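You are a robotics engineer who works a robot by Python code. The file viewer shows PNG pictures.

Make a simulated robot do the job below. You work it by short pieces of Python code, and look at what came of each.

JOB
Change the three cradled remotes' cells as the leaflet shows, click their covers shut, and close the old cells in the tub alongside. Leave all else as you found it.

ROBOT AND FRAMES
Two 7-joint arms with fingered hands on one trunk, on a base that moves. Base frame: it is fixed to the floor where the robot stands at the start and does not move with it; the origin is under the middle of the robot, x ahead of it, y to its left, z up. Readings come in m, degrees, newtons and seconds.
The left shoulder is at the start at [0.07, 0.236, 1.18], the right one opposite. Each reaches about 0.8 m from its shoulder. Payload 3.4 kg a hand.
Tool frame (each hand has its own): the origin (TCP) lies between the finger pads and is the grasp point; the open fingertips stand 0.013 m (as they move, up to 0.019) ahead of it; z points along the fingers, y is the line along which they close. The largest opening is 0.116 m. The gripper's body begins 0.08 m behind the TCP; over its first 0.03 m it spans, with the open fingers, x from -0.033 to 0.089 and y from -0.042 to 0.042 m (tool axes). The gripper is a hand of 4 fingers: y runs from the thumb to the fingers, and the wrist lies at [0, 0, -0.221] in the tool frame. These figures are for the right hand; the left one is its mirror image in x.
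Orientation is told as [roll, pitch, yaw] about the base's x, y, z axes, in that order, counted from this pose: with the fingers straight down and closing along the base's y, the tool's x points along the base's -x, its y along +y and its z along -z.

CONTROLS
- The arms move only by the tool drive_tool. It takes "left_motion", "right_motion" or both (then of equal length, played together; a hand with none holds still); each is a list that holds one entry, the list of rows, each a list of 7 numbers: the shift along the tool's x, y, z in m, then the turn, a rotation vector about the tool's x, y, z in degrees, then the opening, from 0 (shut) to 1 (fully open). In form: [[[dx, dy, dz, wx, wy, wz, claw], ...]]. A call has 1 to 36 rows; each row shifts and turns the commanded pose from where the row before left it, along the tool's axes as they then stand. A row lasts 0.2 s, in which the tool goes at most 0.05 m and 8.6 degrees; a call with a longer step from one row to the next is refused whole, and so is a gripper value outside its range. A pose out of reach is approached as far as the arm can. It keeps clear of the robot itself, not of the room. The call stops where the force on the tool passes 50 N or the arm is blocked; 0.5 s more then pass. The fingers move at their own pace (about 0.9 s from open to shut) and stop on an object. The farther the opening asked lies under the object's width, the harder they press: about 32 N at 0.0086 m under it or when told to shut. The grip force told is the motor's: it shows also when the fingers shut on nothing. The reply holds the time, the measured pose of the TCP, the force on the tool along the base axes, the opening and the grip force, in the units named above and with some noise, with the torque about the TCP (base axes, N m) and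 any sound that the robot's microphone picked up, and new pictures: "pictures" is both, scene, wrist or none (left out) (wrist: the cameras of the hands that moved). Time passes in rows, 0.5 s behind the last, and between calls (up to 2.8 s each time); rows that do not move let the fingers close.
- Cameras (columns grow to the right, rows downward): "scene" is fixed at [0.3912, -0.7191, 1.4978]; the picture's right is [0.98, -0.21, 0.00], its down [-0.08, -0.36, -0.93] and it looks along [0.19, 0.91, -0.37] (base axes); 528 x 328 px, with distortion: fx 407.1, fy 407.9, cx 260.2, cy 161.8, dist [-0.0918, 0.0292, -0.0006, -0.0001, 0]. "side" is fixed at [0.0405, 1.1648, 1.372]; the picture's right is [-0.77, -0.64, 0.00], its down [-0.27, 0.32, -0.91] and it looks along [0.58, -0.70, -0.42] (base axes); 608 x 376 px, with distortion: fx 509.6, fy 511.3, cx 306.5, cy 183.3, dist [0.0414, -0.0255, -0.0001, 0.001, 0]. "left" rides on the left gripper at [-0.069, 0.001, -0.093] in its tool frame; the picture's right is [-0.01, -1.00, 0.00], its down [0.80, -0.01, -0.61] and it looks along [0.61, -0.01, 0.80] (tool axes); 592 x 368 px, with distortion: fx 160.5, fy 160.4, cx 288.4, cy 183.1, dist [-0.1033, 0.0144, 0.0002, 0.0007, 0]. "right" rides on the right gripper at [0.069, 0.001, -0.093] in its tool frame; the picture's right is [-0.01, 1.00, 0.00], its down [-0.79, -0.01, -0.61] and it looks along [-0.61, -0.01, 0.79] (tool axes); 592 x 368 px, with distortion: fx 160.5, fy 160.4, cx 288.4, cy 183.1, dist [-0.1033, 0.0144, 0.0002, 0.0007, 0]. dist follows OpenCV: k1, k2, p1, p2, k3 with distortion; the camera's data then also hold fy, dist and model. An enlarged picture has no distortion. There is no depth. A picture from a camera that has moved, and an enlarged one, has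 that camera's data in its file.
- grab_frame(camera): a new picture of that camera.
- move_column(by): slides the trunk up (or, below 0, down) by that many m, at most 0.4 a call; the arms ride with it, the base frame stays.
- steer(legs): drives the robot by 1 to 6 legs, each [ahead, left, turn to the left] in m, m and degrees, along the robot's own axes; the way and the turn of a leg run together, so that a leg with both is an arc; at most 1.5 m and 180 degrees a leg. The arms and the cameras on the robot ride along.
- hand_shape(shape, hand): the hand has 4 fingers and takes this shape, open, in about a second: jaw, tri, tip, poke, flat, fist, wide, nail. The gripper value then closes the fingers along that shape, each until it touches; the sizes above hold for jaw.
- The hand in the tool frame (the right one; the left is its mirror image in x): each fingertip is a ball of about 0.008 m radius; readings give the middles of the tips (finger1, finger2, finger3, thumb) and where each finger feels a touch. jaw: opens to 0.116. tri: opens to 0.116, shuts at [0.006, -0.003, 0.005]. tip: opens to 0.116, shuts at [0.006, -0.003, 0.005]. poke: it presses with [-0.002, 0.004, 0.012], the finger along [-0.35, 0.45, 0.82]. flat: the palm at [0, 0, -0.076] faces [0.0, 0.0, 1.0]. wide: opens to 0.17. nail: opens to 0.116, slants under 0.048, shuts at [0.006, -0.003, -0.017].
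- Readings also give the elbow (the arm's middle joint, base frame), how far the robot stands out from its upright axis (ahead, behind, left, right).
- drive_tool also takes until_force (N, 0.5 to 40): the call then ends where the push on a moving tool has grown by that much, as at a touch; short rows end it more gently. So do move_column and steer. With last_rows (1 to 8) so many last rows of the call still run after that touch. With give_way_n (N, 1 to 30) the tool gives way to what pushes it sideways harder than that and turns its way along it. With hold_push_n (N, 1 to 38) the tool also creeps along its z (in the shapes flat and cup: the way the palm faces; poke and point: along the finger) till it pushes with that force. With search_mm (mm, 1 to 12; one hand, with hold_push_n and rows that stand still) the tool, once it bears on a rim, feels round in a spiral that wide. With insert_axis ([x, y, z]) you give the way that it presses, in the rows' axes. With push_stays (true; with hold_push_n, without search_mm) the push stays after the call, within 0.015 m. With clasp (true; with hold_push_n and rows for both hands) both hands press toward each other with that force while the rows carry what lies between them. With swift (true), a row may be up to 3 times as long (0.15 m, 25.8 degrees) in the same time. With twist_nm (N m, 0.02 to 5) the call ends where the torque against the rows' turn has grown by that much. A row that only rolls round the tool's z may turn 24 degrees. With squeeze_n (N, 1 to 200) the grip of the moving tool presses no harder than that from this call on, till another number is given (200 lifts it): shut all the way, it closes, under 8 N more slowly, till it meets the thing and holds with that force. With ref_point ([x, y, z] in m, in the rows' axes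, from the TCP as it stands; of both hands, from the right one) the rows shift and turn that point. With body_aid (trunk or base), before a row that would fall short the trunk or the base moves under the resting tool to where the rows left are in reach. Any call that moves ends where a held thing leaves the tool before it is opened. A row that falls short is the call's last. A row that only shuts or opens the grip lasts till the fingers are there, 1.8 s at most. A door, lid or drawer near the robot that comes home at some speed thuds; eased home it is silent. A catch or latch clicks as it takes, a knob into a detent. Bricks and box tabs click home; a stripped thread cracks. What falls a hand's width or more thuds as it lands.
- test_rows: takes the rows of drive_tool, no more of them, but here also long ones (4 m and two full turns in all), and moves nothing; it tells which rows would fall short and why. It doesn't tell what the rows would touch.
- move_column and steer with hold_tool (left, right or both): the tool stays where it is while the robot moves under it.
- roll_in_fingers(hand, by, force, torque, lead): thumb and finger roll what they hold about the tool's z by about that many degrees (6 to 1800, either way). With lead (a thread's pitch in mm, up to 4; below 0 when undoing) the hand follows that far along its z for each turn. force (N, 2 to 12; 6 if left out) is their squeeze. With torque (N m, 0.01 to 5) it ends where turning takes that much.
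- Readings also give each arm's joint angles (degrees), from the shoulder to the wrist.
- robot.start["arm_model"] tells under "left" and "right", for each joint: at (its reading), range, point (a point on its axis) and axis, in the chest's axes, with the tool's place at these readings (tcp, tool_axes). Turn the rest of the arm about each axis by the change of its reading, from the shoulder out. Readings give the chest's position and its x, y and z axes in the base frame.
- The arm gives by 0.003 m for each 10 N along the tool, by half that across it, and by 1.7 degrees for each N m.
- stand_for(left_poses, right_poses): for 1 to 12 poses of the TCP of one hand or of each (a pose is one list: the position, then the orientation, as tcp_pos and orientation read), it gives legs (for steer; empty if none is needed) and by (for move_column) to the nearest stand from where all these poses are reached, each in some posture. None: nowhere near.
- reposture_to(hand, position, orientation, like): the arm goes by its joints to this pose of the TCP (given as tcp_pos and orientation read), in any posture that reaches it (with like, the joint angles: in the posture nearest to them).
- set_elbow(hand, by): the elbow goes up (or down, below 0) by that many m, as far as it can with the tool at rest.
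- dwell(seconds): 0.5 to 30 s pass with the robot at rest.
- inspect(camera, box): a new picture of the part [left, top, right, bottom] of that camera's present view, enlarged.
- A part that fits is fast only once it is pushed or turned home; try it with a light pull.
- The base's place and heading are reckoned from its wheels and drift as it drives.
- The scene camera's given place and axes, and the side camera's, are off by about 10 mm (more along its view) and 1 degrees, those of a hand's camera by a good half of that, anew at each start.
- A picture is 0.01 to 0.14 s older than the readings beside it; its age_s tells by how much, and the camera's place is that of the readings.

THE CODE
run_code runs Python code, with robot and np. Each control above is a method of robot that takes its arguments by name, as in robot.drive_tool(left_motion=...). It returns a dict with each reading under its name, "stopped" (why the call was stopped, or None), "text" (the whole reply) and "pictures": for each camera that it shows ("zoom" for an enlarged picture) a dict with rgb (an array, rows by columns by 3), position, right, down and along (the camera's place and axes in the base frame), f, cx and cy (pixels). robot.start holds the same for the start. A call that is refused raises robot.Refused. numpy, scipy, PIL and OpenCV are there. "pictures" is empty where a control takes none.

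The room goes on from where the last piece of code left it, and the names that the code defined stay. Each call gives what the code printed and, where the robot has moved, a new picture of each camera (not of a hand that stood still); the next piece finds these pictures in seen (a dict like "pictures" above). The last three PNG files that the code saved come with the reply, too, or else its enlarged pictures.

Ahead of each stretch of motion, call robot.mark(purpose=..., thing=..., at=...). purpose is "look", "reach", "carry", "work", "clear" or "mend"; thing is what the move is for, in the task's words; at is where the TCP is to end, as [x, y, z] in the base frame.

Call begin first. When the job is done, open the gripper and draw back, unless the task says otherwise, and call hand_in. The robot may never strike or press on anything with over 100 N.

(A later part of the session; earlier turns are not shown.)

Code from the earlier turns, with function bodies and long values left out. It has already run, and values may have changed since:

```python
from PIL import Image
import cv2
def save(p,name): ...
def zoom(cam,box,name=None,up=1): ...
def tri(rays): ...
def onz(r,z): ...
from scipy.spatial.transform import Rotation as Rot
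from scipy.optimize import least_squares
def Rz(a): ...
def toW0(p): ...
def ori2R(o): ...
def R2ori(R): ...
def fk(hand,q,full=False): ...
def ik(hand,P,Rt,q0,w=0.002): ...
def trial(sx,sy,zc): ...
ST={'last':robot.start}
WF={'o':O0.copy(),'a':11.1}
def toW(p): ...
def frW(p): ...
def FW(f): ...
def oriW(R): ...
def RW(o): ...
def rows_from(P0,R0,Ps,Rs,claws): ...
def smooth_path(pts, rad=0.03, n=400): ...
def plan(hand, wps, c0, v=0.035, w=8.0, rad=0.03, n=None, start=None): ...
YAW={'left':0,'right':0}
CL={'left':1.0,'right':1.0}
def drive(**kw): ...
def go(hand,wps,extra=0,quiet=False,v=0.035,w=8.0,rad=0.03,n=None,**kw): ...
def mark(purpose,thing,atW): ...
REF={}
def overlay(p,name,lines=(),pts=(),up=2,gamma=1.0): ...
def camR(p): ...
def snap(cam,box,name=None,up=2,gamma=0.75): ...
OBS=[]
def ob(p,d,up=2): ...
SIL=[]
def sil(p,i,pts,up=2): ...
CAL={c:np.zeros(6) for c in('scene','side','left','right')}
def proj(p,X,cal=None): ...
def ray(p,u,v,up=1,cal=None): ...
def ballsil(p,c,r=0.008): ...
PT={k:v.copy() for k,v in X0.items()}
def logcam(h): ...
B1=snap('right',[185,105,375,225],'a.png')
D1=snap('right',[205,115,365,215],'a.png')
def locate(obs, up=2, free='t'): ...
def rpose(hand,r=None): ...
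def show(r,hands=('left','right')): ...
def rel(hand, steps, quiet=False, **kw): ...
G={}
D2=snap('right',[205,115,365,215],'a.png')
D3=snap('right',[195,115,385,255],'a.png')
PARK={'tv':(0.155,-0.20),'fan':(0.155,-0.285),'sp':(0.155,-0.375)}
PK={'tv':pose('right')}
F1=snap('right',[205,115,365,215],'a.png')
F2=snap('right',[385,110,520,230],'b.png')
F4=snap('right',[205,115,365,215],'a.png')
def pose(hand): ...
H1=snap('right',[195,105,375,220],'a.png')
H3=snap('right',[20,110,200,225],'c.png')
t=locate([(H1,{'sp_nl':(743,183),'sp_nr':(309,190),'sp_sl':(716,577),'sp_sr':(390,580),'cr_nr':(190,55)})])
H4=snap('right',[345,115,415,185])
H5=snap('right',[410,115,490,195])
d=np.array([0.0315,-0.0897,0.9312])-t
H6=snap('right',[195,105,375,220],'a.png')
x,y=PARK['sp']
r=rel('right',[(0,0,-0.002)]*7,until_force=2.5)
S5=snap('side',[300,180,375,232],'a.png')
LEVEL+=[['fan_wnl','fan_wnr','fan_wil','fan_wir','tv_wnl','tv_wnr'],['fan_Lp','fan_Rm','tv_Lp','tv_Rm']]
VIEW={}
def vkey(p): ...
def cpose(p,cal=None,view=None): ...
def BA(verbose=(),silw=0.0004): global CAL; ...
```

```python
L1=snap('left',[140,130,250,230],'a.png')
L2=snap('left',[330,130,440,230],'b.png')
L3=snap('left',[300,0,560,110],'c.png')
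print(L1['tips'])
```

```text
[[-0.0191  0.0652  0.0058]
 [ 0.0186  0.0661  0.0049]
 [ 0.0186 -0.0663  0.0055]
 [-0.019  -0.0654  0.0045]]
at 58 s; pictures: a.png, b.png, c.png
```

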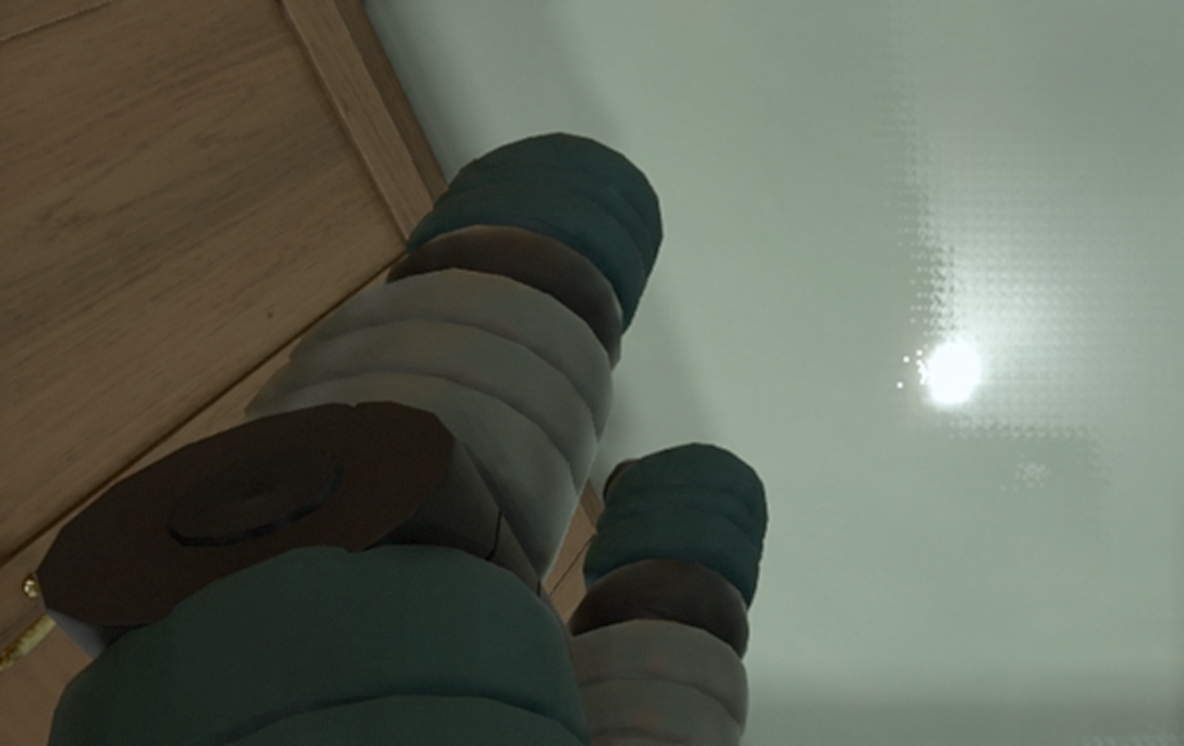

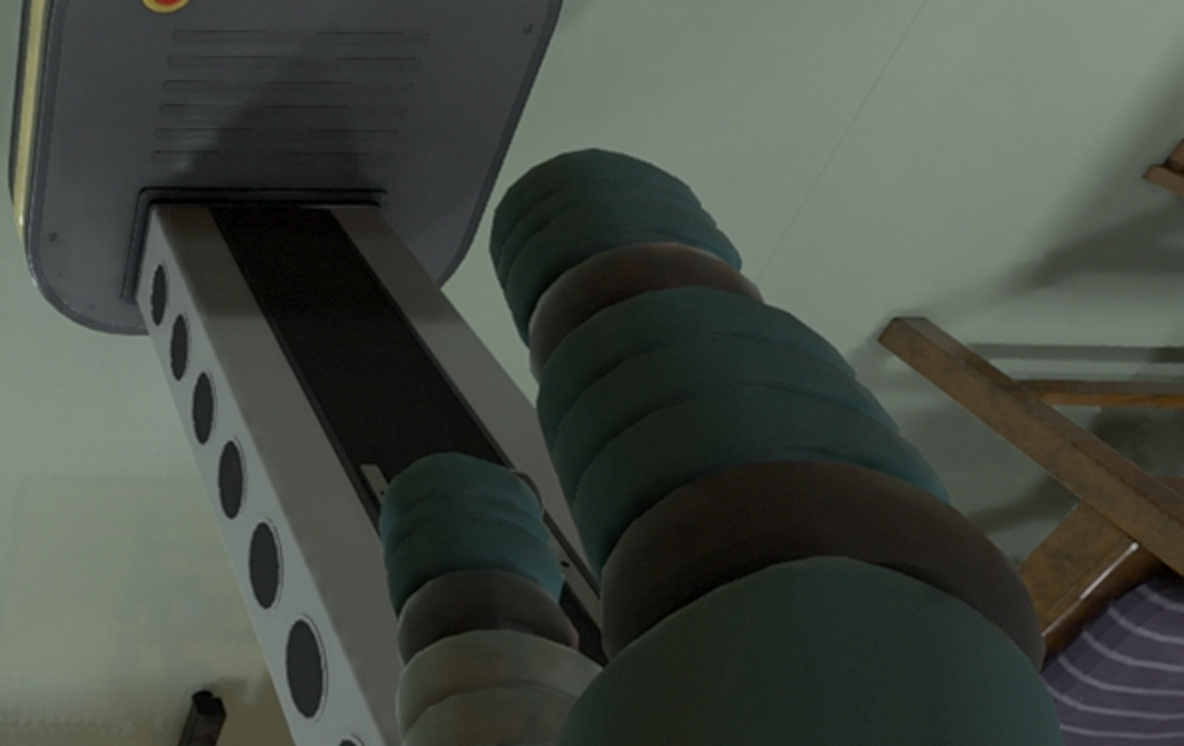

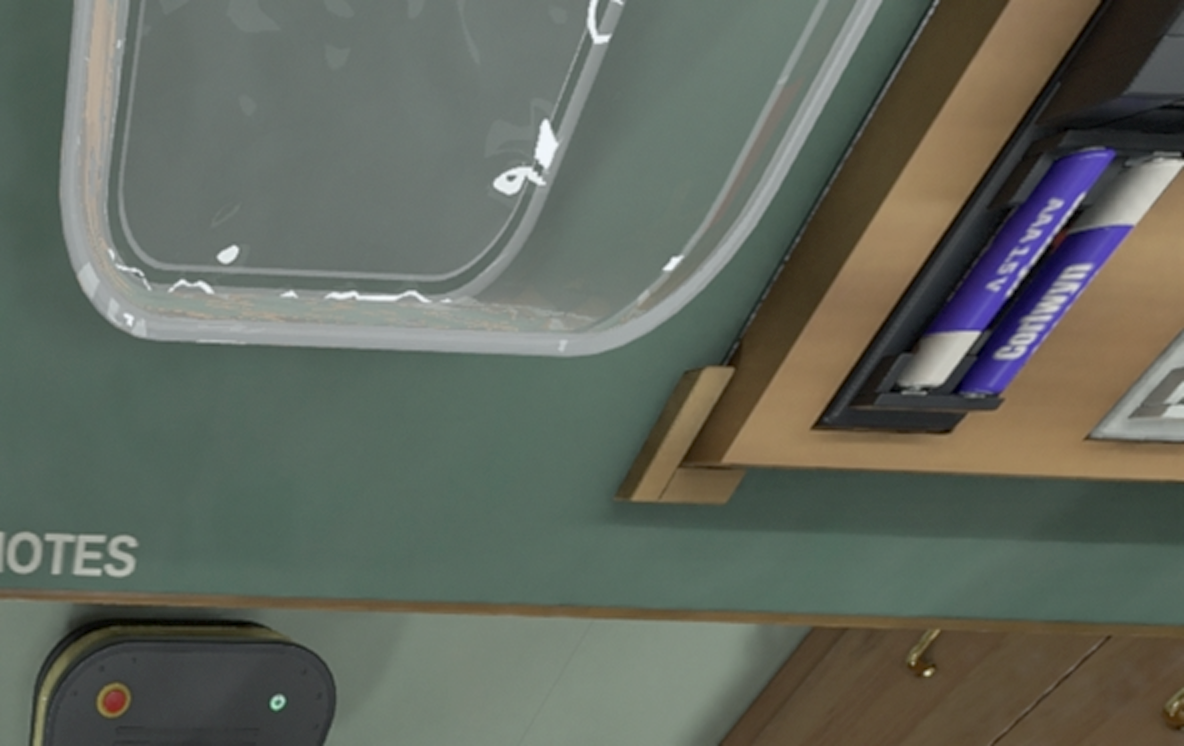

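```python
L1['tips']=L2['tips']=np.array([[-0.019,0.066,0.005],[0.019,0.066,0.005],[0.019,-0.066,0.005],[-0.019,-0.066,0.005]])
sil(L1,0,[(663,225),(651,190),(615,149),(560,132),(515,139)])
sil(L1,1,[(768,510),(760,480),(735,453),(697,443)])
sil(L2,3,[(490,245),(499,205),(535,167),(592,148),(640,158)])
sil(L2,2,[(380,515),(390,484),(415,462),(448,452)])
ob(L3,{'cr_nl':(719,463),'tv_pl':(811,429),'tv_pr':(951,432),'fan_pl':(1085,439),'stop_nl':(659,501)})
BA(('tv_L','tv_R'))
CELL={'tv':(0.0296,0.0896,0.9229,0.0099),'fan':(0.0296,-0.0007,0.9229,0.0099),'sp':(0.0326,-0.0908,0.9249,0.0119)}
mark('reach','old cell of the television remote',[0.03,0.0995,0.93])
r=robot.hand_shape(shape='nail',hand='left'); ST['last'].update(r); CL['left']=1.0; show(r,('left',))
mark('clear','speaker remote cover',[0.154,-0.375,0.97])
r=rel('right',[(0,0,0.0005,0.5),(0,0,0.0005,0.59),(0,0,0.002,0.59)],quiet=True)
rowsR,QR=plan('right',[([0.152,-0.375,0.965],0,0.6),([0.13,-0.35,0.99],-12,0.7),([0.02,-0.235,1.0],-180,1.0)],CL['right'],v=0.04,w=8.2,rad=0.03)
print(len(rowsR)); print(robot.test_rows(right_motion=[rowsR])['text'])
rowsL,QL=plan('left',[([0.03,0.10,0.985],0,0.19)],1.0,v=0.04,n=None); print(len(rowsL),robot.test_rows(left_motion=[rowsL])['text'])
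```

```text
cost 124.41946151824773 n 639 rb 0.007529853822821849
scene [ 15.9394   9.5415 -15.8504] [ 0.3633 -0.4029 -0.1504] sd [3.5 3.5 5.3] [0.15 0.14 0.16]
side [11.6285 -4.2705  0.342 ] [0.3442 0.1337 0.7957] sd [2.  1.7 2.8] [0.1  0.12 0.12]
left [ 1.5246 -3.2429  8.9248] [-0.045   0.271  -0.0825] sd [0.5 0.7 0.3] [0.3  0.18 0.11]
right [ 9.295  -3.3735 -0.626 ] [-0.4125 -0.0311  0.3006] sd [0.3 0.4 0.4] [0.14 0.1  0.08]
left [-0.018  0.383  1.169] [0.1 0.3 0.2] [-0.02 -0.02 -0.02]
right [-0.14  0.09  1.19] [ 0.  -0.3 -0.4] [ 0.01 -0.01 -0.04]
right [-0.057  0.089  1.023] [ 1.3 -0.2  0.5] [-0.   -0.01 -0.02]
right [-0.056  0.088  1.067] [-0.4 -0.2 -0.7] [ 0.01  0.1  -0.  ]
right [-0.042  0.09   1.022] [-0.2  0.   0.2] [ 0.01  0.04 -0.03]
right [-0.039  0.092  1.025] [-0.6 -0.2 -0.4] [ 0.03 -0.07 -0.06]
right [-0.044 -0.002  1.051] [0.2 0.1 0.7] [-0.    0.    0.11]
right [-0.041 -0.001  1.024] [ 0.2  0.2 -1.1] [-0.01 -0.02 -0.  ]
right [-0.04  -0.089  1.052] [0.5 0.  1.1] [-0.    0.03  0.03]
right [-0.038 -0.089  1.024] [-0.9  0.3  0. ] [-0.01 -0.01  0.04]
tv_Lp [0.008  0.0997 0.923 ] [0.4 0.6 0.6]
tv_Rm [0.0071 0.0801 0.9232] [0.4 0.5 0.6]
out scene tv_fl [-2.9668 -1.0405]
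out right stop_nl [-0.9067  4.072 ]
out left stop_nl [-17.2941  -0.114 ]
t 58.8 stopped None
  left W [-0.0874  0.3802  1.0762] ori [-0.   0.2  0.9] (read [-0.0871  0.3811  1.0773] ) F [-1.2 -0.7 -0.1] T [0.02 0.01 0.03] w 0.1163 g 0.0
   q [26.4, 110.3, -11.0, 127.6, -65.5, 91.6, -58.6] tips [[-0.0191, 0.0652, 0.0058], [0.0186, 0.0661, 0.0049], [0.0186, -0.0663, 0.0055], [-0.019, -0.0654, 0.0045]]
  > right_touch: [[0.019, 0.0259, 0.0034], [-0.0194, 0.0243, 0.0036], [-0.0186, -0.0265, 0.0056], [0.0176, -0.0267, 0.0042]]
25
every row is in reach
right fingertips at the last pose, as now bent (base frame): [[0.607, 0.207, 0.995], [0.57, 0.2, 0.996], [0.554, 0.282, 0.995], [0.59, 0.289, 0.996]]
10 left hand would fall short: row 9, 10 (row 9: joint 1, 2 at its end (1 is at the shoulder); short by 0.009 m and 0.0 degrees; another posture of the arm reaches the last pose; with body_aid the robot looks for a place from which the rows are in reach)
left fingertips at the last pose, as now bent (base frame): [[0.533, 0.646, 0.981], [0.495, 0.638, 0.981], [0.52, 0.509, 0.981], [0.557, 0.516, 0.981]]
at 61 s; pictures: scene, right, side
```

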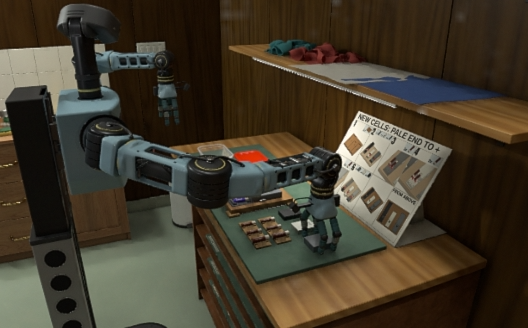

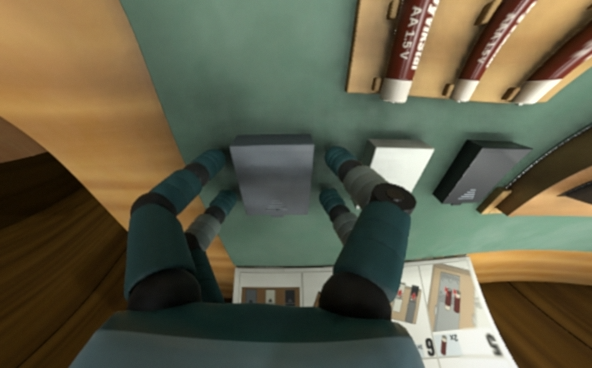

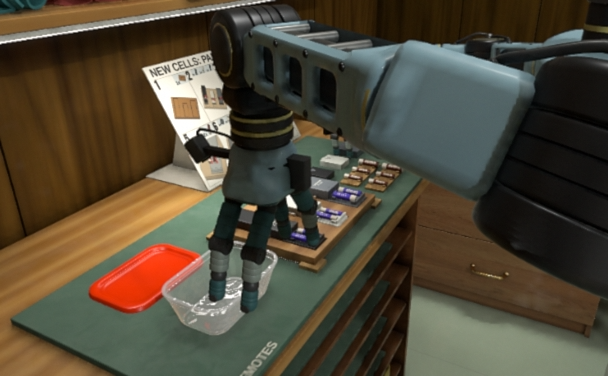

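```python
OBS[:]=[o for o in OBS if not o[1].startswith('stop')]
def chest():
    r=ST['last']; return np.array(r['chest position']),np.array(r['chest axes']).T
cp,cR=chest(); q0=np.array(ST['last']['left_joint angles'])
p,R=fk('left',q0); print('fk check',toW(cp+cR@p),toW(pose('left')[0]))
def ikW(hand,pW,o,q0):
    cp,cR=chest(); return ik(hand,cR.T@(frW(pW)-cp),cR.T@RW(o),np.array(q0,float))
for tgt in ([0.02,0.13,1.01],[0.0,0.16,1.02]):
    q1,e,el=ikW('left',tgt,0,[88,35,-88,105,-86,92,-25]); print(q1.round(),e,toW(cp+cR@el))
    for s in np.linspace(0,1,9):
        p,R,pts=fk('left',q0+(q1-q0)*s,True); print('  ',toW(cp+cR@p).round(3),oriW(cR@R).round(),toW(cp+cR@pts[3]).round(2))
rowsL,QL=plan('left',[([0.0,0.16,1.02],0,0.19)],1.0,v=0.04); print(robot.test_rows(left_motion=[rowsL])['text'])
```

```text
fk check [-0.0887  0.3794  1.0787] [-0.0873  0.3802  1.0762]
[ 108.   37. -102.  108.  -77.   85.  -23.] 1.7846309296780223e-07 [-0.1219  0.3989  1.2532]
   [-0.089  0.379  1.079] [ 0. -0.  1.] [-0.36  0.51  1.28]
   [-0.072  0.363  1.061] [-9. -1.  6.] [-0.35  0.52  1.24]
   [-0.052  0.333  1.045] [-17.   1.   8.] [-0.33  0.53  1.2 ]
   [-0.032  0.293  1.034] [-22.   3.   8.] [-0.29  0.52  1.17]
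   [-0.016  0.247  1.028] [-24.   4.   5.] [-0.25  0.51  1.16]
   [-0.006  0.202  1.024] [-22.   6.   3.] [-0.21  0.49  1.17]
   [0.001 0.164 1.02 ] [-18.   5.   1.] [-0.17  0.46  1.18]
   [0.008 0.138 1.014] [-10.   4.  -0.] [-0.14  0.43  1.21]
   [0.02 0.13 1.01] [-0. -0.  0.] [-0.12  0.4   1.25]
[ 110.   45. -102.  115.  -76.   87.  -23.] 3.166323547173582e-07 [-0.1443  0.4283  1.2531]
   [-0.089  0.379  1.079] [ 0. -0.  1.] [-0.36  0.51  1.28]
   [-0.076  0.364  1.062] [-8. -1.  6.] [-0.36  0.52  1.24]
   [-0.06   0.337  1.048] [-15.   0.   7.] [-0.33  0.53  1.21]
   [-0.044  0.301  1.038] [-19.   2.   7.] [-0.3   0.52  1.18]
   [-0.031  0.26   1.033] [-21.   3.   5.] [-0.27  0.52  1.17]
   [-0.021  0.221  1.03 ] [-20.   4.   3.] [-0.23  0.5   1.17]
   [-0.015  0.188  1.027] [-16.   4.   1.] [-0.19  0.48  1.19]
   [-0.009  0.166  1.023] [-9.  3. -0.] [-0.16  0.46  1.22]
   [0.   0.16 1.02] [-0.  0.  0.] [-0.14  0.43  1.25]
every row is in reach
left fingertips at the last pose, as now bent (base frame): [[0.492, 0.699, 1.016], [0.455, 0.692, 1.016], [0.479, 0.562, 1.016], [0.517, 0.569, 1.016]]
at 61 s; pictures: scene, side
```

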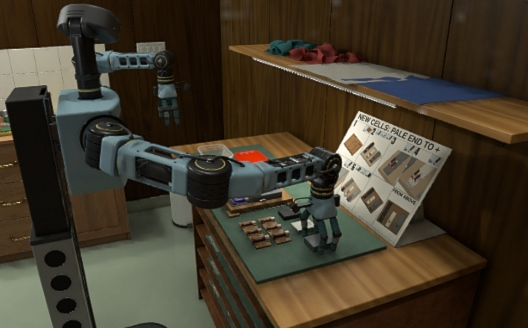

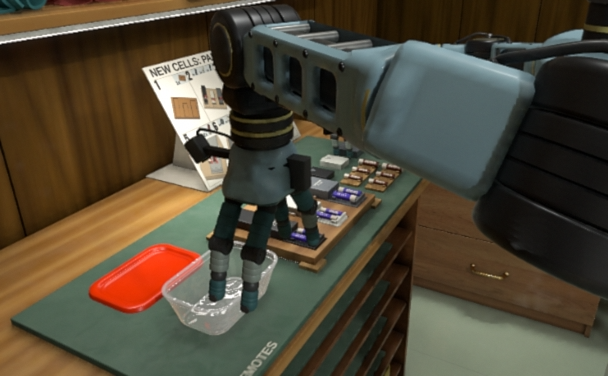

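```python
mark('reach','old cell of the television remote',[0.03,0.0995,0.93])
r=robot.reposture_to(hand='left',position=[float(x) for x in frW([0.025,0.125,1.015])],orientation=[0,0,10.9],like=[92,35,-90,105,-85,92,-22]); ST['last'].update(r); show(r,('left',))
L4=snap('left',[225,135,365,225],'a.png')
mark('reach','new cell for the television remote',[0.014,-0.216,0.98])
rowsR,QR=plan('right',[([0.152,-0.375,0.965],0,0.6),([0.13,-0.35,0.99],-12,0.7),([0.02,-0.235,1.0],-180,1.0)],CL['right'],v=0.04,w=8.2,rad=0.03)
YAW['right']=-180
r=drive(right_motion=[rowsR]); show(r,('right',))
R1=snap('right',[200,95,400,220],'b.png')
```

```text
t 63.9 stopped None
  left W [0.0247 0.1242 1.0144] ori [-0.2  0.2  0.1] (read [0.0245 0.125  1.0148] ) F [-0.3 -0.6  0. ] T [0.   0.01 0.03] w 0.1163 g 0.0
   q [95.2, 36.8, -86.5, 106.5, -84.1, 94.9, -20.7] tips [[-0.0191, 0.0652, 0.0058], [0.0186, 0.0661, 0.0049], [0.0186, -0.0663, 0.0055], [-0.019, -0.0654, 0.0045]]
t 69.5 stopped None
  right W [ 0.0209 -0.2339  1.0001] ori [  0.1   0.1 180. ] (read [ 0.0211 -0.2344  1.0003] ) F [-0.3 -0.6  0. ] T [ 0.01 -0.03 -0.01] w 0.1145 g 0.0
   q [79.9, 64.0, -72.1, 115.3, 89.5, -99.8, 141.5] tips [[0.0188, 0.067, 0.0042], [-0.019, 0.0661, 0.0036], [-0.0194, -0.0659, 0.0045], [0.0179, -0.066, 0.004]]
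at 70 s; pictures: scene, right, left, side, a.png, b.png
```

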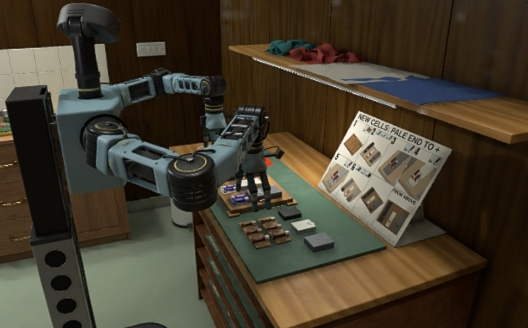

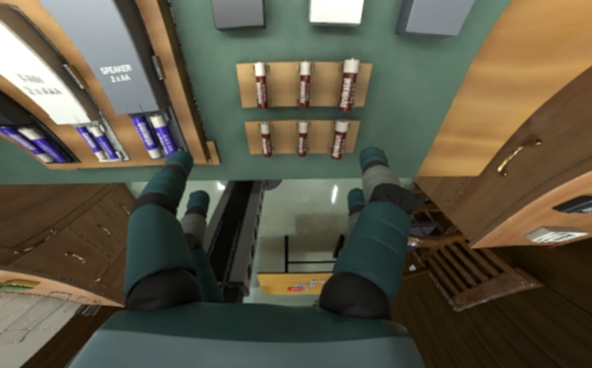

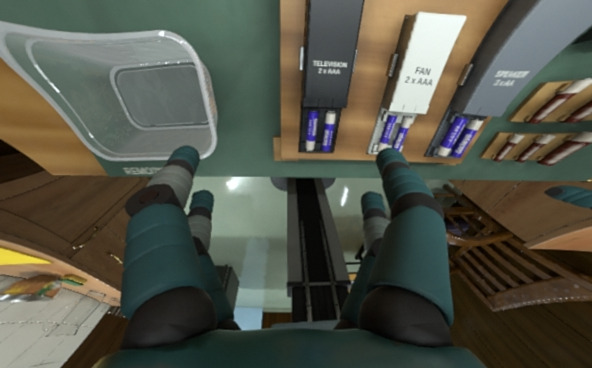

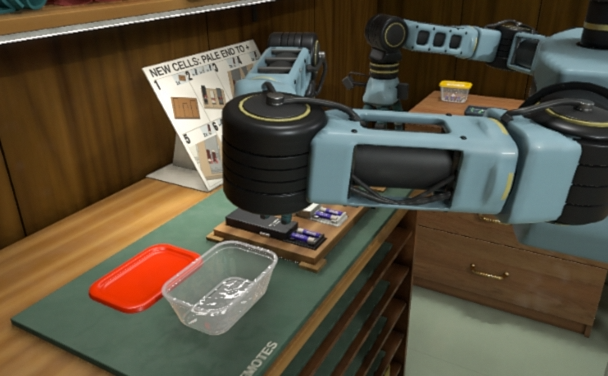

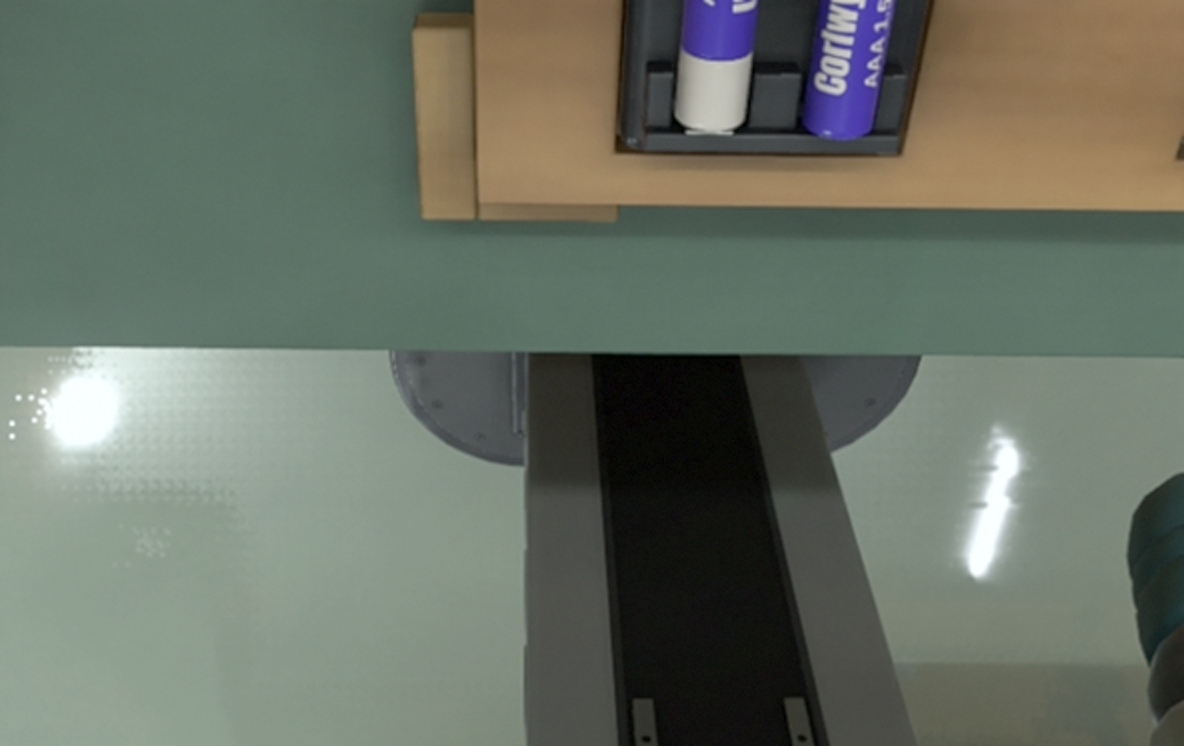

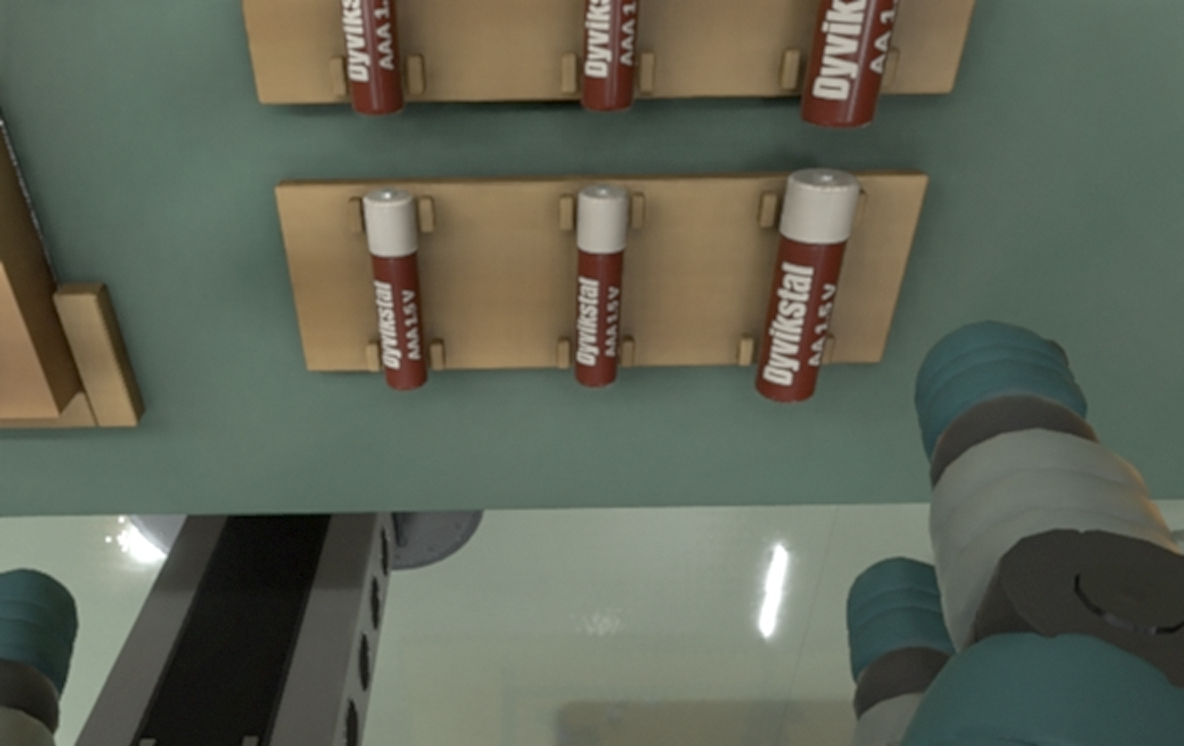

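```python
L5=snap('left',[270,80,400,170],'a.png'); L6=snap('left',[365,85,505,172],'b.png'); L7=snap('left',[0,10,240,175])
mark('reach','old cell of the television remote',[0.0236,0.0995,0.93])
r=go('left',[([0.0236,0.105,0.975],0,0.19)],n=4,extra=2)
L8=snap('left',[190,95,390,235],'c.png')
```

```text
t 71.3 stopped None
  left W [0.0224 0.1066 0.9749] ori [ 0.4 -0.1  0. ] (read [0.023  0.1074 0.9752] ) F [ 0.3 -0.1 -0.5] T [0.01 0.01 0.05] w 0.0248 g 5.3
   q [92.7, 33.4, -89.3, 105.7, -87.6, 91.6, -18.4] tips [[-0.0186, 0.0202, -0.0181], [0.0192, 0.0206, -0.018], [0.0194, -0.0213, -0.0184], [-0.0188, -0.0203, -0.0178]]
  > mean F(W) [-0.1  -0.12  0.18]
at 71 s; pictures: scene, left, side, a.png, b.png, c.png
```

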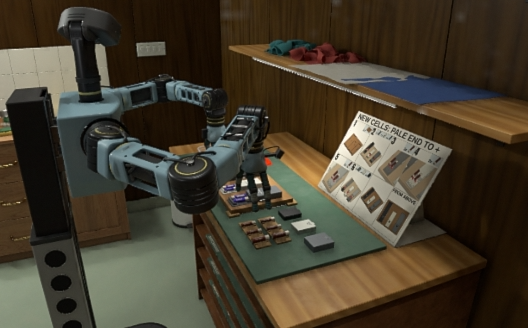

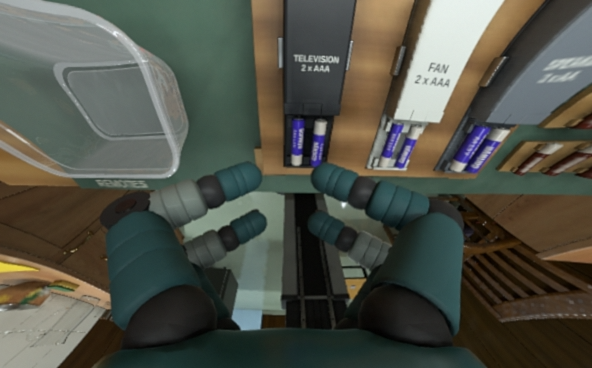

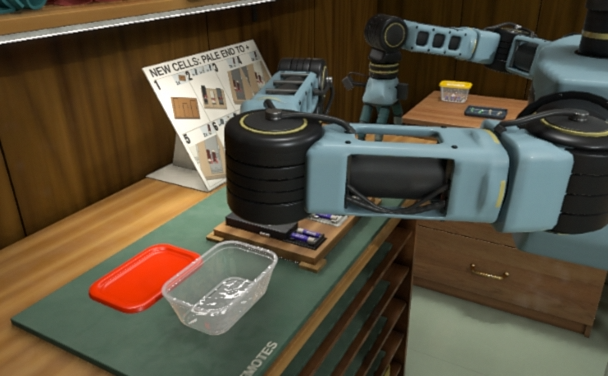

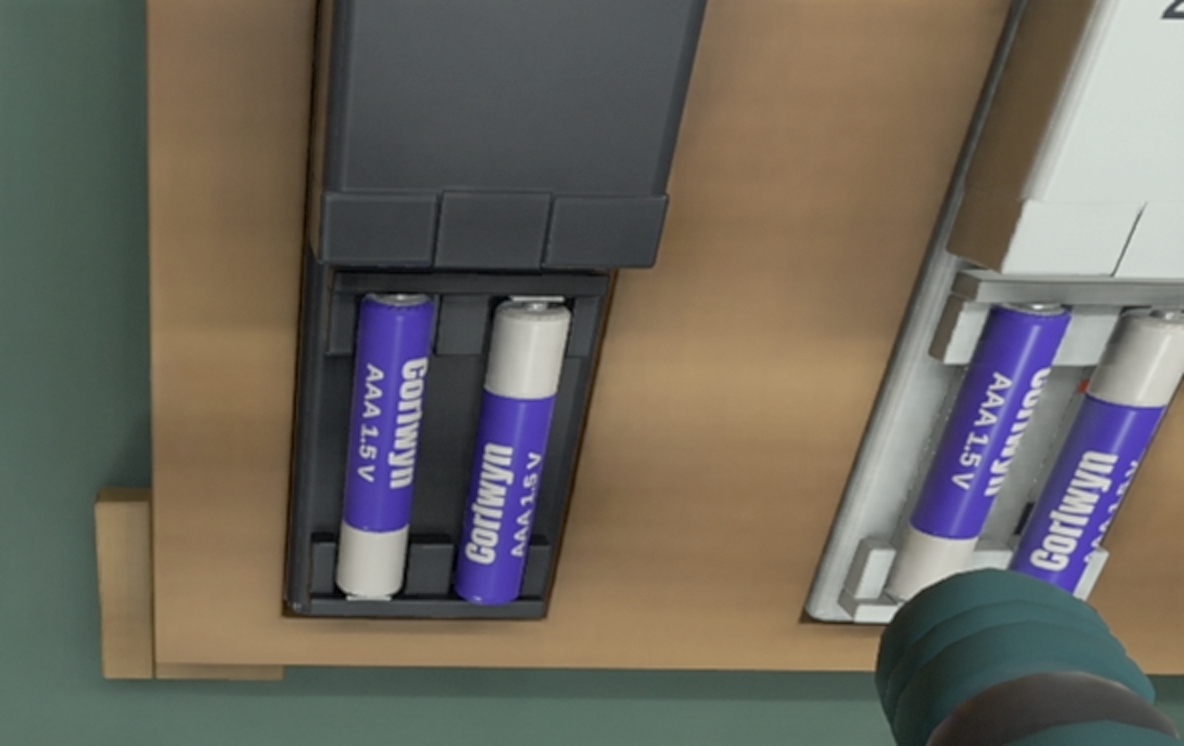

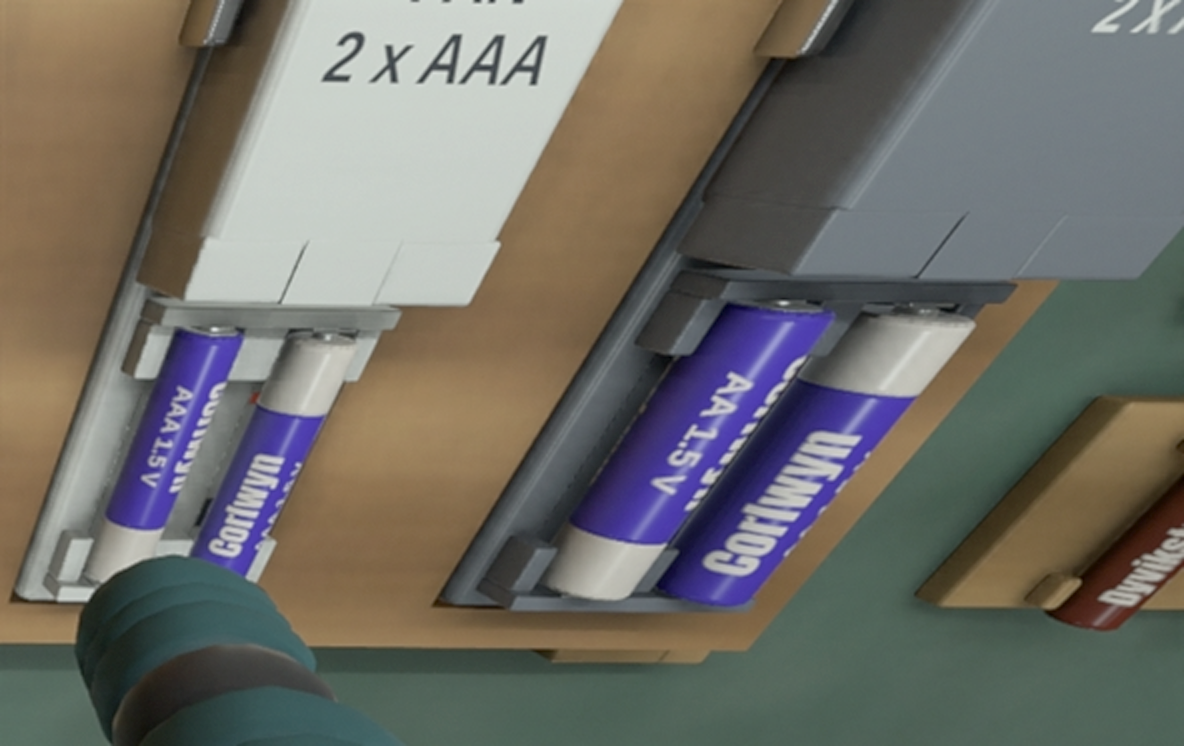

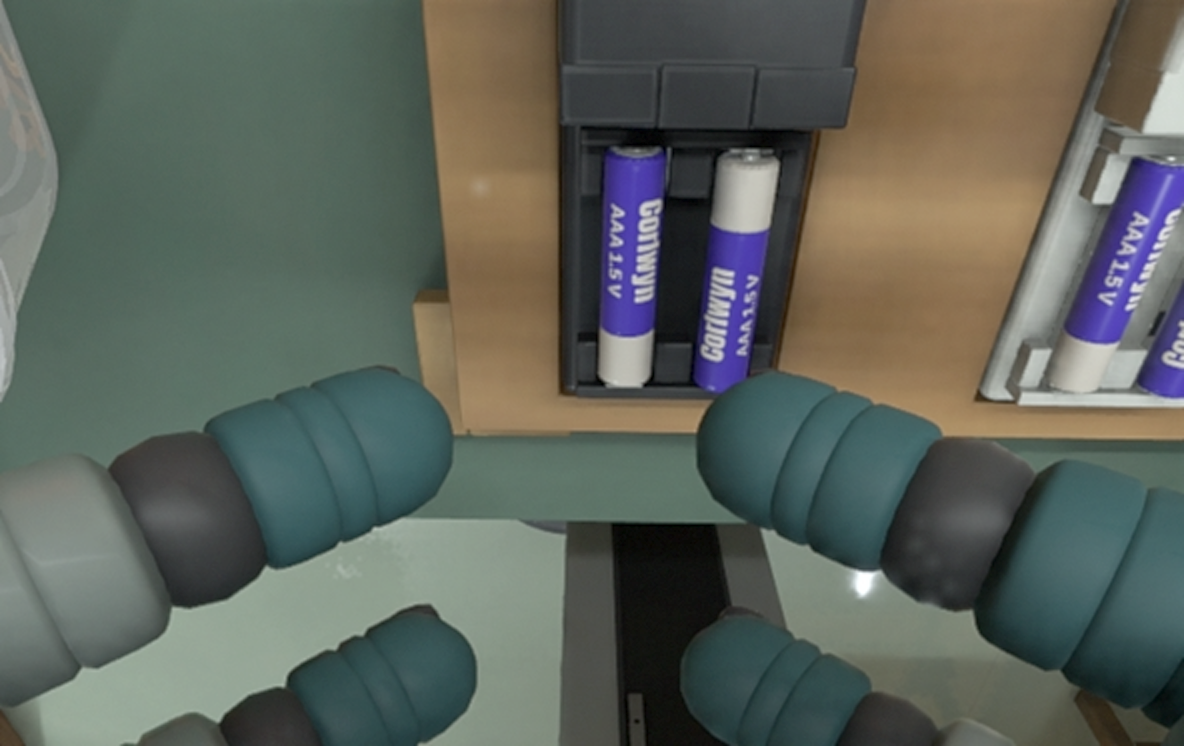

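```python
L9=snap('left',[215,150,365,245],'a.png',gamma=0.55)
snap('scene',[190,150,260,197],'b.png',gamma=0.55)
ob(L5,{'tv_bl':(320,264),'tv_br':(655,268),'tv_pl':(282,617),'tv_pr':(546,620),'cr_nl':(157,663),'fan_pl':(800,621),'tv_Lm':(399,299),'tv_Rp':(535,307),'fan_bl':(1001,273),'fan_Lm':(1034,308)})
ob(L6,{'fan_bl':(184,301),'fan_br':(470,305),'fan_pl':(10,601),'sp_pl':(432,604),'sp_bl':(789,275),'sp_br':(1140,279),'cr_nr':(746,651),'fan_Lm':(212,330),'fan_Rp':(326,337),'sp_Lm':(784,305),'sp_Rp':(922,313)})
ob(L8,{'tv_bl':(561,124),'tv_br':(846,128),'tv_pl':(559,395),'fan_pl':(975,401),'cr_nl':(462,430),'tv_Lm':(635,151),'tv_Rp':(749,157),'fan_bl':(1144,135)})
ob(S5,{'sp_bl':(470,162),'sp_br':(630,25),'sp_Lp':(886,271),'sp_Rm':(954,204),'sp_wnl':(875,312),'sp_wnr':(1008,182)}); ob(L6,{'sp_wnl':(511,609),'sp_wnr':(750,612)})
LEVEL[0]+=['fan_bl','fan_br']; LEVEL[1]+=['sp_bl','sp_br']; LEVEL[6]+=['tv_Lm','tv_Rp','fan_Lm','fan_Rp']; LEVEL+=[['sp_Lm','sp_Rp','sp_Lp','sp_Rm']]
ob(R1,{'cr_nr':(58,416),'a1n_p':(388,194),'a2n_p':(604,190),'aa_n_p':(825,177)})
BA(('tv_L','tv_R','fan_L','fan_R','sp_L','sp_R','sp_w','tv_b','fan_b','sp_b','cr'))
```

```text
cost 105.13340837019237 n 752 rb 0.007539425892856773
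scene [ 15.6929   9.7424 -14.2405] [ 0.3527 -0.3929 -0.1359] sd [3.2 3.4 4.7] [0.14 0.13 0.16]
side [11.3024 -4.413   1.5392] [0.3165 0.1543 0.7654] sd [1.7 1.6 2.4] [0.1  0.1  0.11]
left [ 1.7285 -3.2175  8.7603] [-0.0392  0.1729 -0.1237] sd [0.4 0.5 0.3] [0.21 0.13 0.09]
right [ 9.2394 -3.4021 -0.4177] [-0.4167 -0.0266  0.3114] sd [0.3 0.4 0.3] [0.13 0.09 0.08]
left [-0.018  0.383  1.169] [ 0.3 -0.3  0.2] [-0.03 -0.02 -0.02]
left [0.091 0.108 1.069] [0.7 0.9 0.9] [-0.01  0.02  0.02]
left [0.095 0.126 1.108] [-0.7  2.3  1. ] [ 0.06 -0.01 -0.01]
right [-0.14  0.09  1.19] [-0.  -0.5 -0.6] [ 0.03  0.02 -0.  ]
right [-0.057  0.089  1.023] [ 1.  -0.5  0.4] [ 0.03  0.01 -0.07]
right [-0.056  0.088  1.067] [-0.4 -0.4 -0.8] [0.03 0.14 0.  ]
right [-0.042  0.09   1.022] [-0.2 -0.2 -0.1] [ 0.    0.04 -0.01]
right [-0.039  0.092  1.025] [-0.6 -0.4 -0.7] [ 0.02 -0.08 -0.04]
right [-0.044 -0.002  1.051] [ 0.3 -0.1  0.3] [-0.04 -0.03  0.09]
right [-0.041 -0.001  1.024] [ 0.3  0.1 -1.5] [-0.01 -0.02 -0.  ]
right [-0.04  -0.089  1.052] [0.6 0.  0.7] [-0.03  0.02  0.02]
right [-0.038 -0.089  1.024] [-0.9  0.3 -0.3] [-0.01 -0.02  0.03]
right [ 0.09  -0.234  1.094] [-0.3 -0.2  0.1] [-0.    0.01  0.01]
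cr_fl [0.1991 0.1337 0.9139] [1.1 0.6 0.6]
cr_fr [ 0.1978 -0.1337  0.9139] [1.1 1.8 0.6]
cr_nl [-0.0104  0.1334  0.9139] [0.3 0.4 0.5]
cr_nr [-0.0105 -0.1353  0.914 ] [0.4 0.4 0.5]
fan_Lm [0.0519 0.0094 0.9228] [0.4 0.4 0.6]
fan_Lp [0.0078 0.0088 0.9228] [0.4 0.3 0.5]
fan_Rm [ 0.0073 -0.0109  0.9229] [0.3 0.3 0.5]
fan_Rp [ 0.0511 -0.0097  0.9228] [0.4 0.5 0.6]
fan_bl [0.058  0.0214 0.9316] [0.4 0.4 0.5]
fan_br [ 0.058  -0.0227  0.9316] [0.4 0.5 0.5]
sp_Lm [ 0.0563 -0.0845  0.92  ] [  2.7 118.9 100. ]
sp_Lp [ 0.0115 -0.0894  0.92  ] [112.2 169.  100. ]
sp_Rm [ 0.0116 -0.1133  0.92  ] [113.2 174.2 100. ]
sp_Rp [ 0.0553 -0.1082  0.92  ] [  4.7 132.  100. ]
sp_bl [ 0.0632 -0.0642  0.9355] [0.4 0.5 0.6]
sp_br [ 0.0635 -0.1164  0.9354] [0.5 0.6 0.6]
sp_wnl [ 0.0038 -0.0677  0.9252] [0.4 0.5 0.6]
sp_wnr [ 0.0038 -0.1139  0.9251] [0.5 0.6 0.6]
tv_Lm [0.052  0.0987 0.9228] [0.4 0.4 0.6]
tv_Lp [0.0082 0.0993 0.9226] [0.4 0.6 0.6]
tv_Rm [0.0073 0.0798 0.9228] [0.3 0.4 0.6]
tv_Rp [0.0512 0.0795 0.9228] [0.4 0.4 0.6]
tv_bl [0.0581 0.1108 0.9315] [0.4 0.4 0.5]
tv_br [0.0583 0.067  0.9316] [0.4 0.3 0.5]
out scene tv_fl [-2.9921 -1.0917]
at 71 s; pictures: a.png, b.png
```

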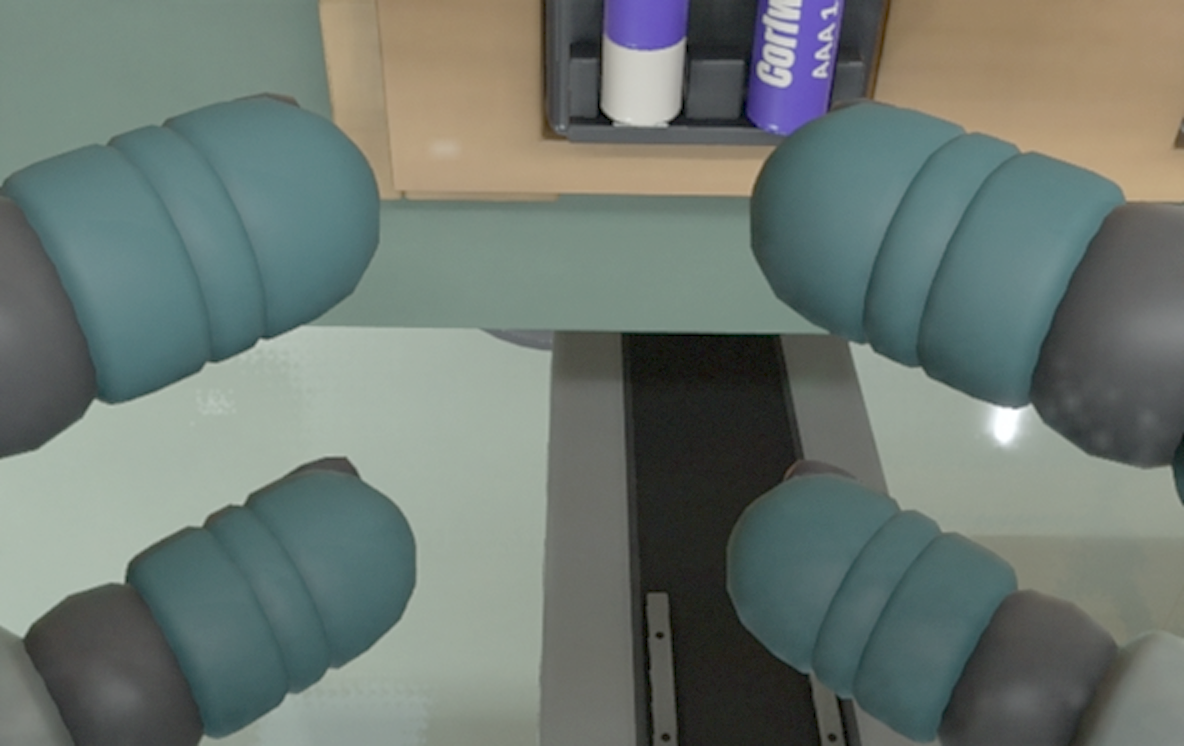

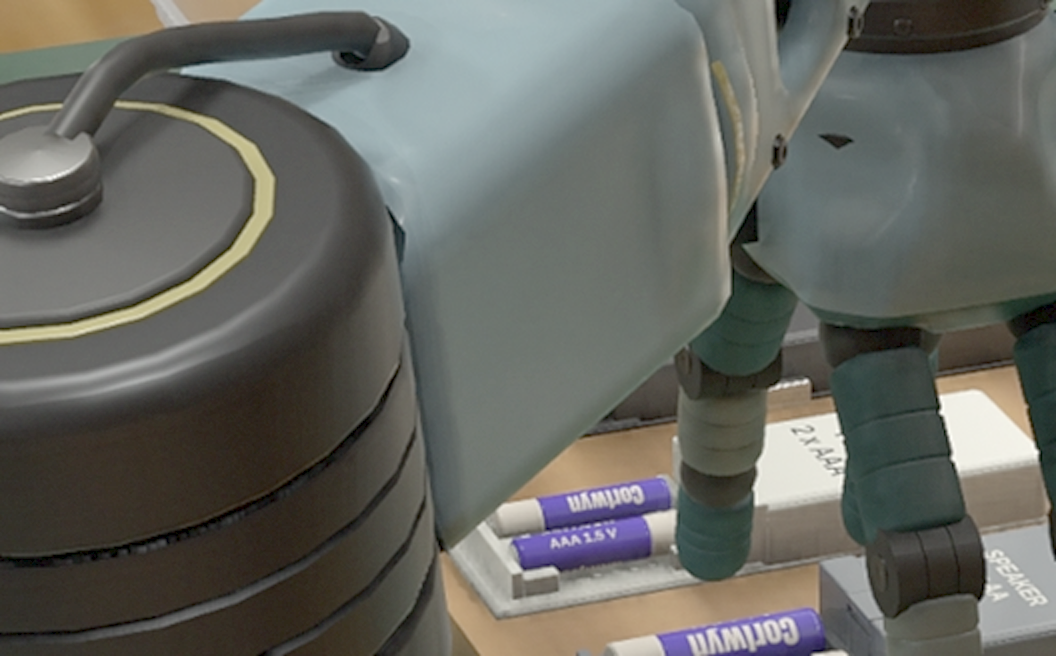

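```python
def intool(p,u,v,x,up=2):
    o,M=cpose(p,None,{}); uu=(u+0.5)/up-0.5; vv=(v+0.5)/up-0.5
    d=M@np.array([(uu-p['cx'])/p['f'],(vv-p['cy'])/p['f'],1]); o=p['R'].T@(o-p['P']); d=p['R'].T@d
    return o+d*(x-o[0])/d[0]
print('tip',intool(L9,268,212,-0.019),'tip2',intool(L9,862,217,-0.019))
print('tipL8',intool(L8,374,449,-0.019),'dip',intool(L8,186,520,-0.019),'dip thumb',intool(L8,958,524,-0.019))
print('nail far',intool(L9,345,458,0.019),intool(L9,345,458,0.014),intool(L9,345,458,0.024),'tip far',intool(L9,335,552,0.019))
L10=snap('left',[90,140,290,330],'a.png',gamma=0.6)
# jaw shape for comparison (right hand earlier)
print('jaw',intool(D3,735,233,0.019),intool(D3,800,300,0.019),intool(D3,1050,420,0.019))
```

```text
tip [-0.019   0.0212 -0.0174] tip2 [-0.019  -0.0194 -0.0174]
tipL8 [-0.019   0.0216 -0.0184] dip [-0.019   0.0364 -0.0298] dip thumb [-0.019  -0.0346 -0.0295]
nail far [ 0.019   0.0219 -0.0042] [ 0.014   0.0207 -0.009 ] [0.024  0.0232 0.0005] tip far [ 0.019   0.0211 -0.0155]
jaw [0.019  0.0298 0.0046] [ 0.019  0.035 -0.012] [ 0.019   0.0547 -0.0338]
at 71 s; pictures: a.png
```

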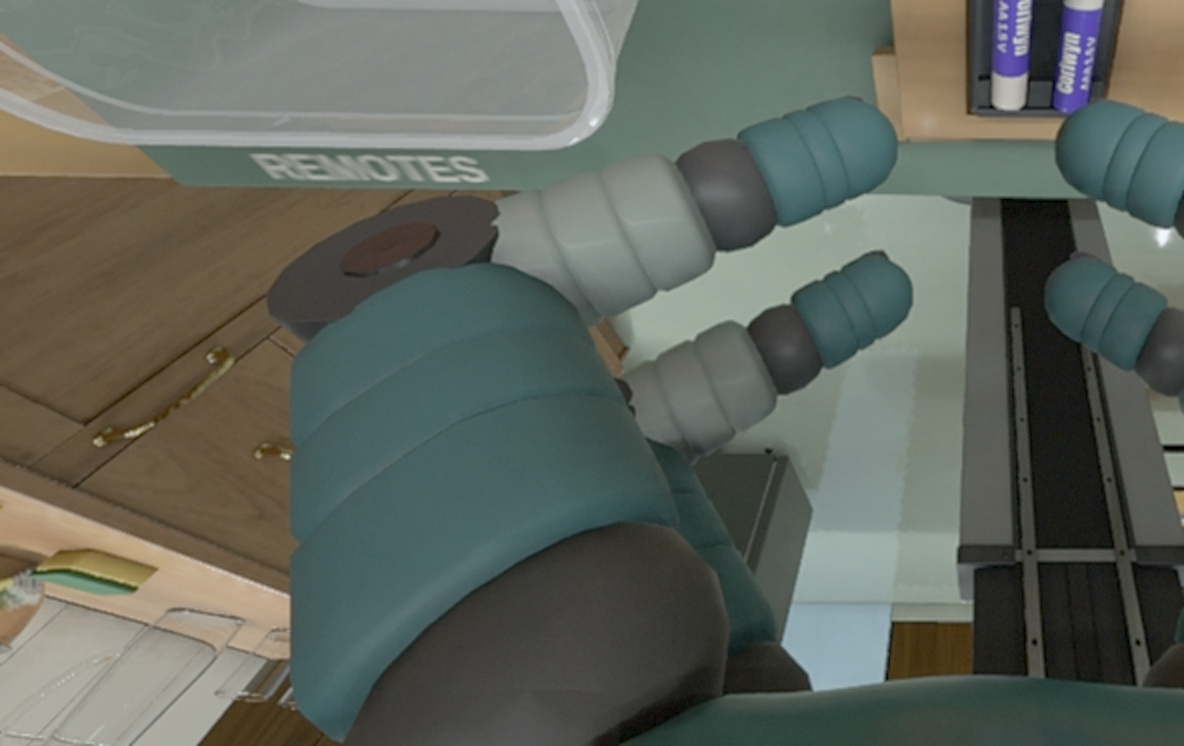

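```python
def rect(p,z,xr,yr,name=None,s=5000,grid=0.01,gamma=0.8):
    # top view: up = +X, left = +Y
    H=int((xr[1]-xr[0])*s);W_=int((yr[1]-yr[0])*s)
    xs=xr[1]-(np.arange(H)+0.5)/s; ys=yr[1]-(np.arange(W_)+0.5)/s
    X,Y=np.meshgrid(xs,ys,indexing='ij'); Pw=np.c_[X.ravel(),Y.ravel(),np.full(X.size,z)]@Rz(WF['a']).T+WF['o']
    q=proj(p,Pw).astype(np.float32); im=cv2.remap(p['rgb'],q[:,0].reshape(H,W_),q[:,1].reshape(H,W_),cv2.INTER_CUBIC)
    im=np.ascontiguousarray((255*(im/255.)**gamma).astype(np.uint8))
    if grid:
        for x in np.arange(np.ceil(xr[0]/grid)*grid,xr[1],grid):
            v=int(round((xr[1]-x)*s)); cv2.line(im,(0,v),(12,v),(255,255,0),1); cv2.putText(im,'%d'%round(x*1e3),(14,v+4),0,0.4,(255,255,0),1)
        for y in np.arange(np.ceil(yr[0]/grid)*grid,yr[1],grid):
            u=int(round((yr[1]-y)*s)); cv2.line(im,(u,0),(u,12),(255,255,0),1); cv2.putText(im,'%d'%round(y*1e3),(u-12,24),0,0.4,(255,255,0),1)
    if name: Image.fromarray(im).save(name)
    return im
for k,p in REF.items(): p['cam']='side' if k[0]=='s' else 'scene'
ims=[rect(p,0.95,(-0.01,0.14),(0.19,0.40),s=2800,grid=0.02) for p in (L7,L3,REF['s_tub'],REF['c_tub'])]
Image.fromarray(np.vstack([np.hstack(ims[:2]),np.hstack(ims[2:])])).save('a.png')
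```

```text
at 71 s; pictures: a.png
```

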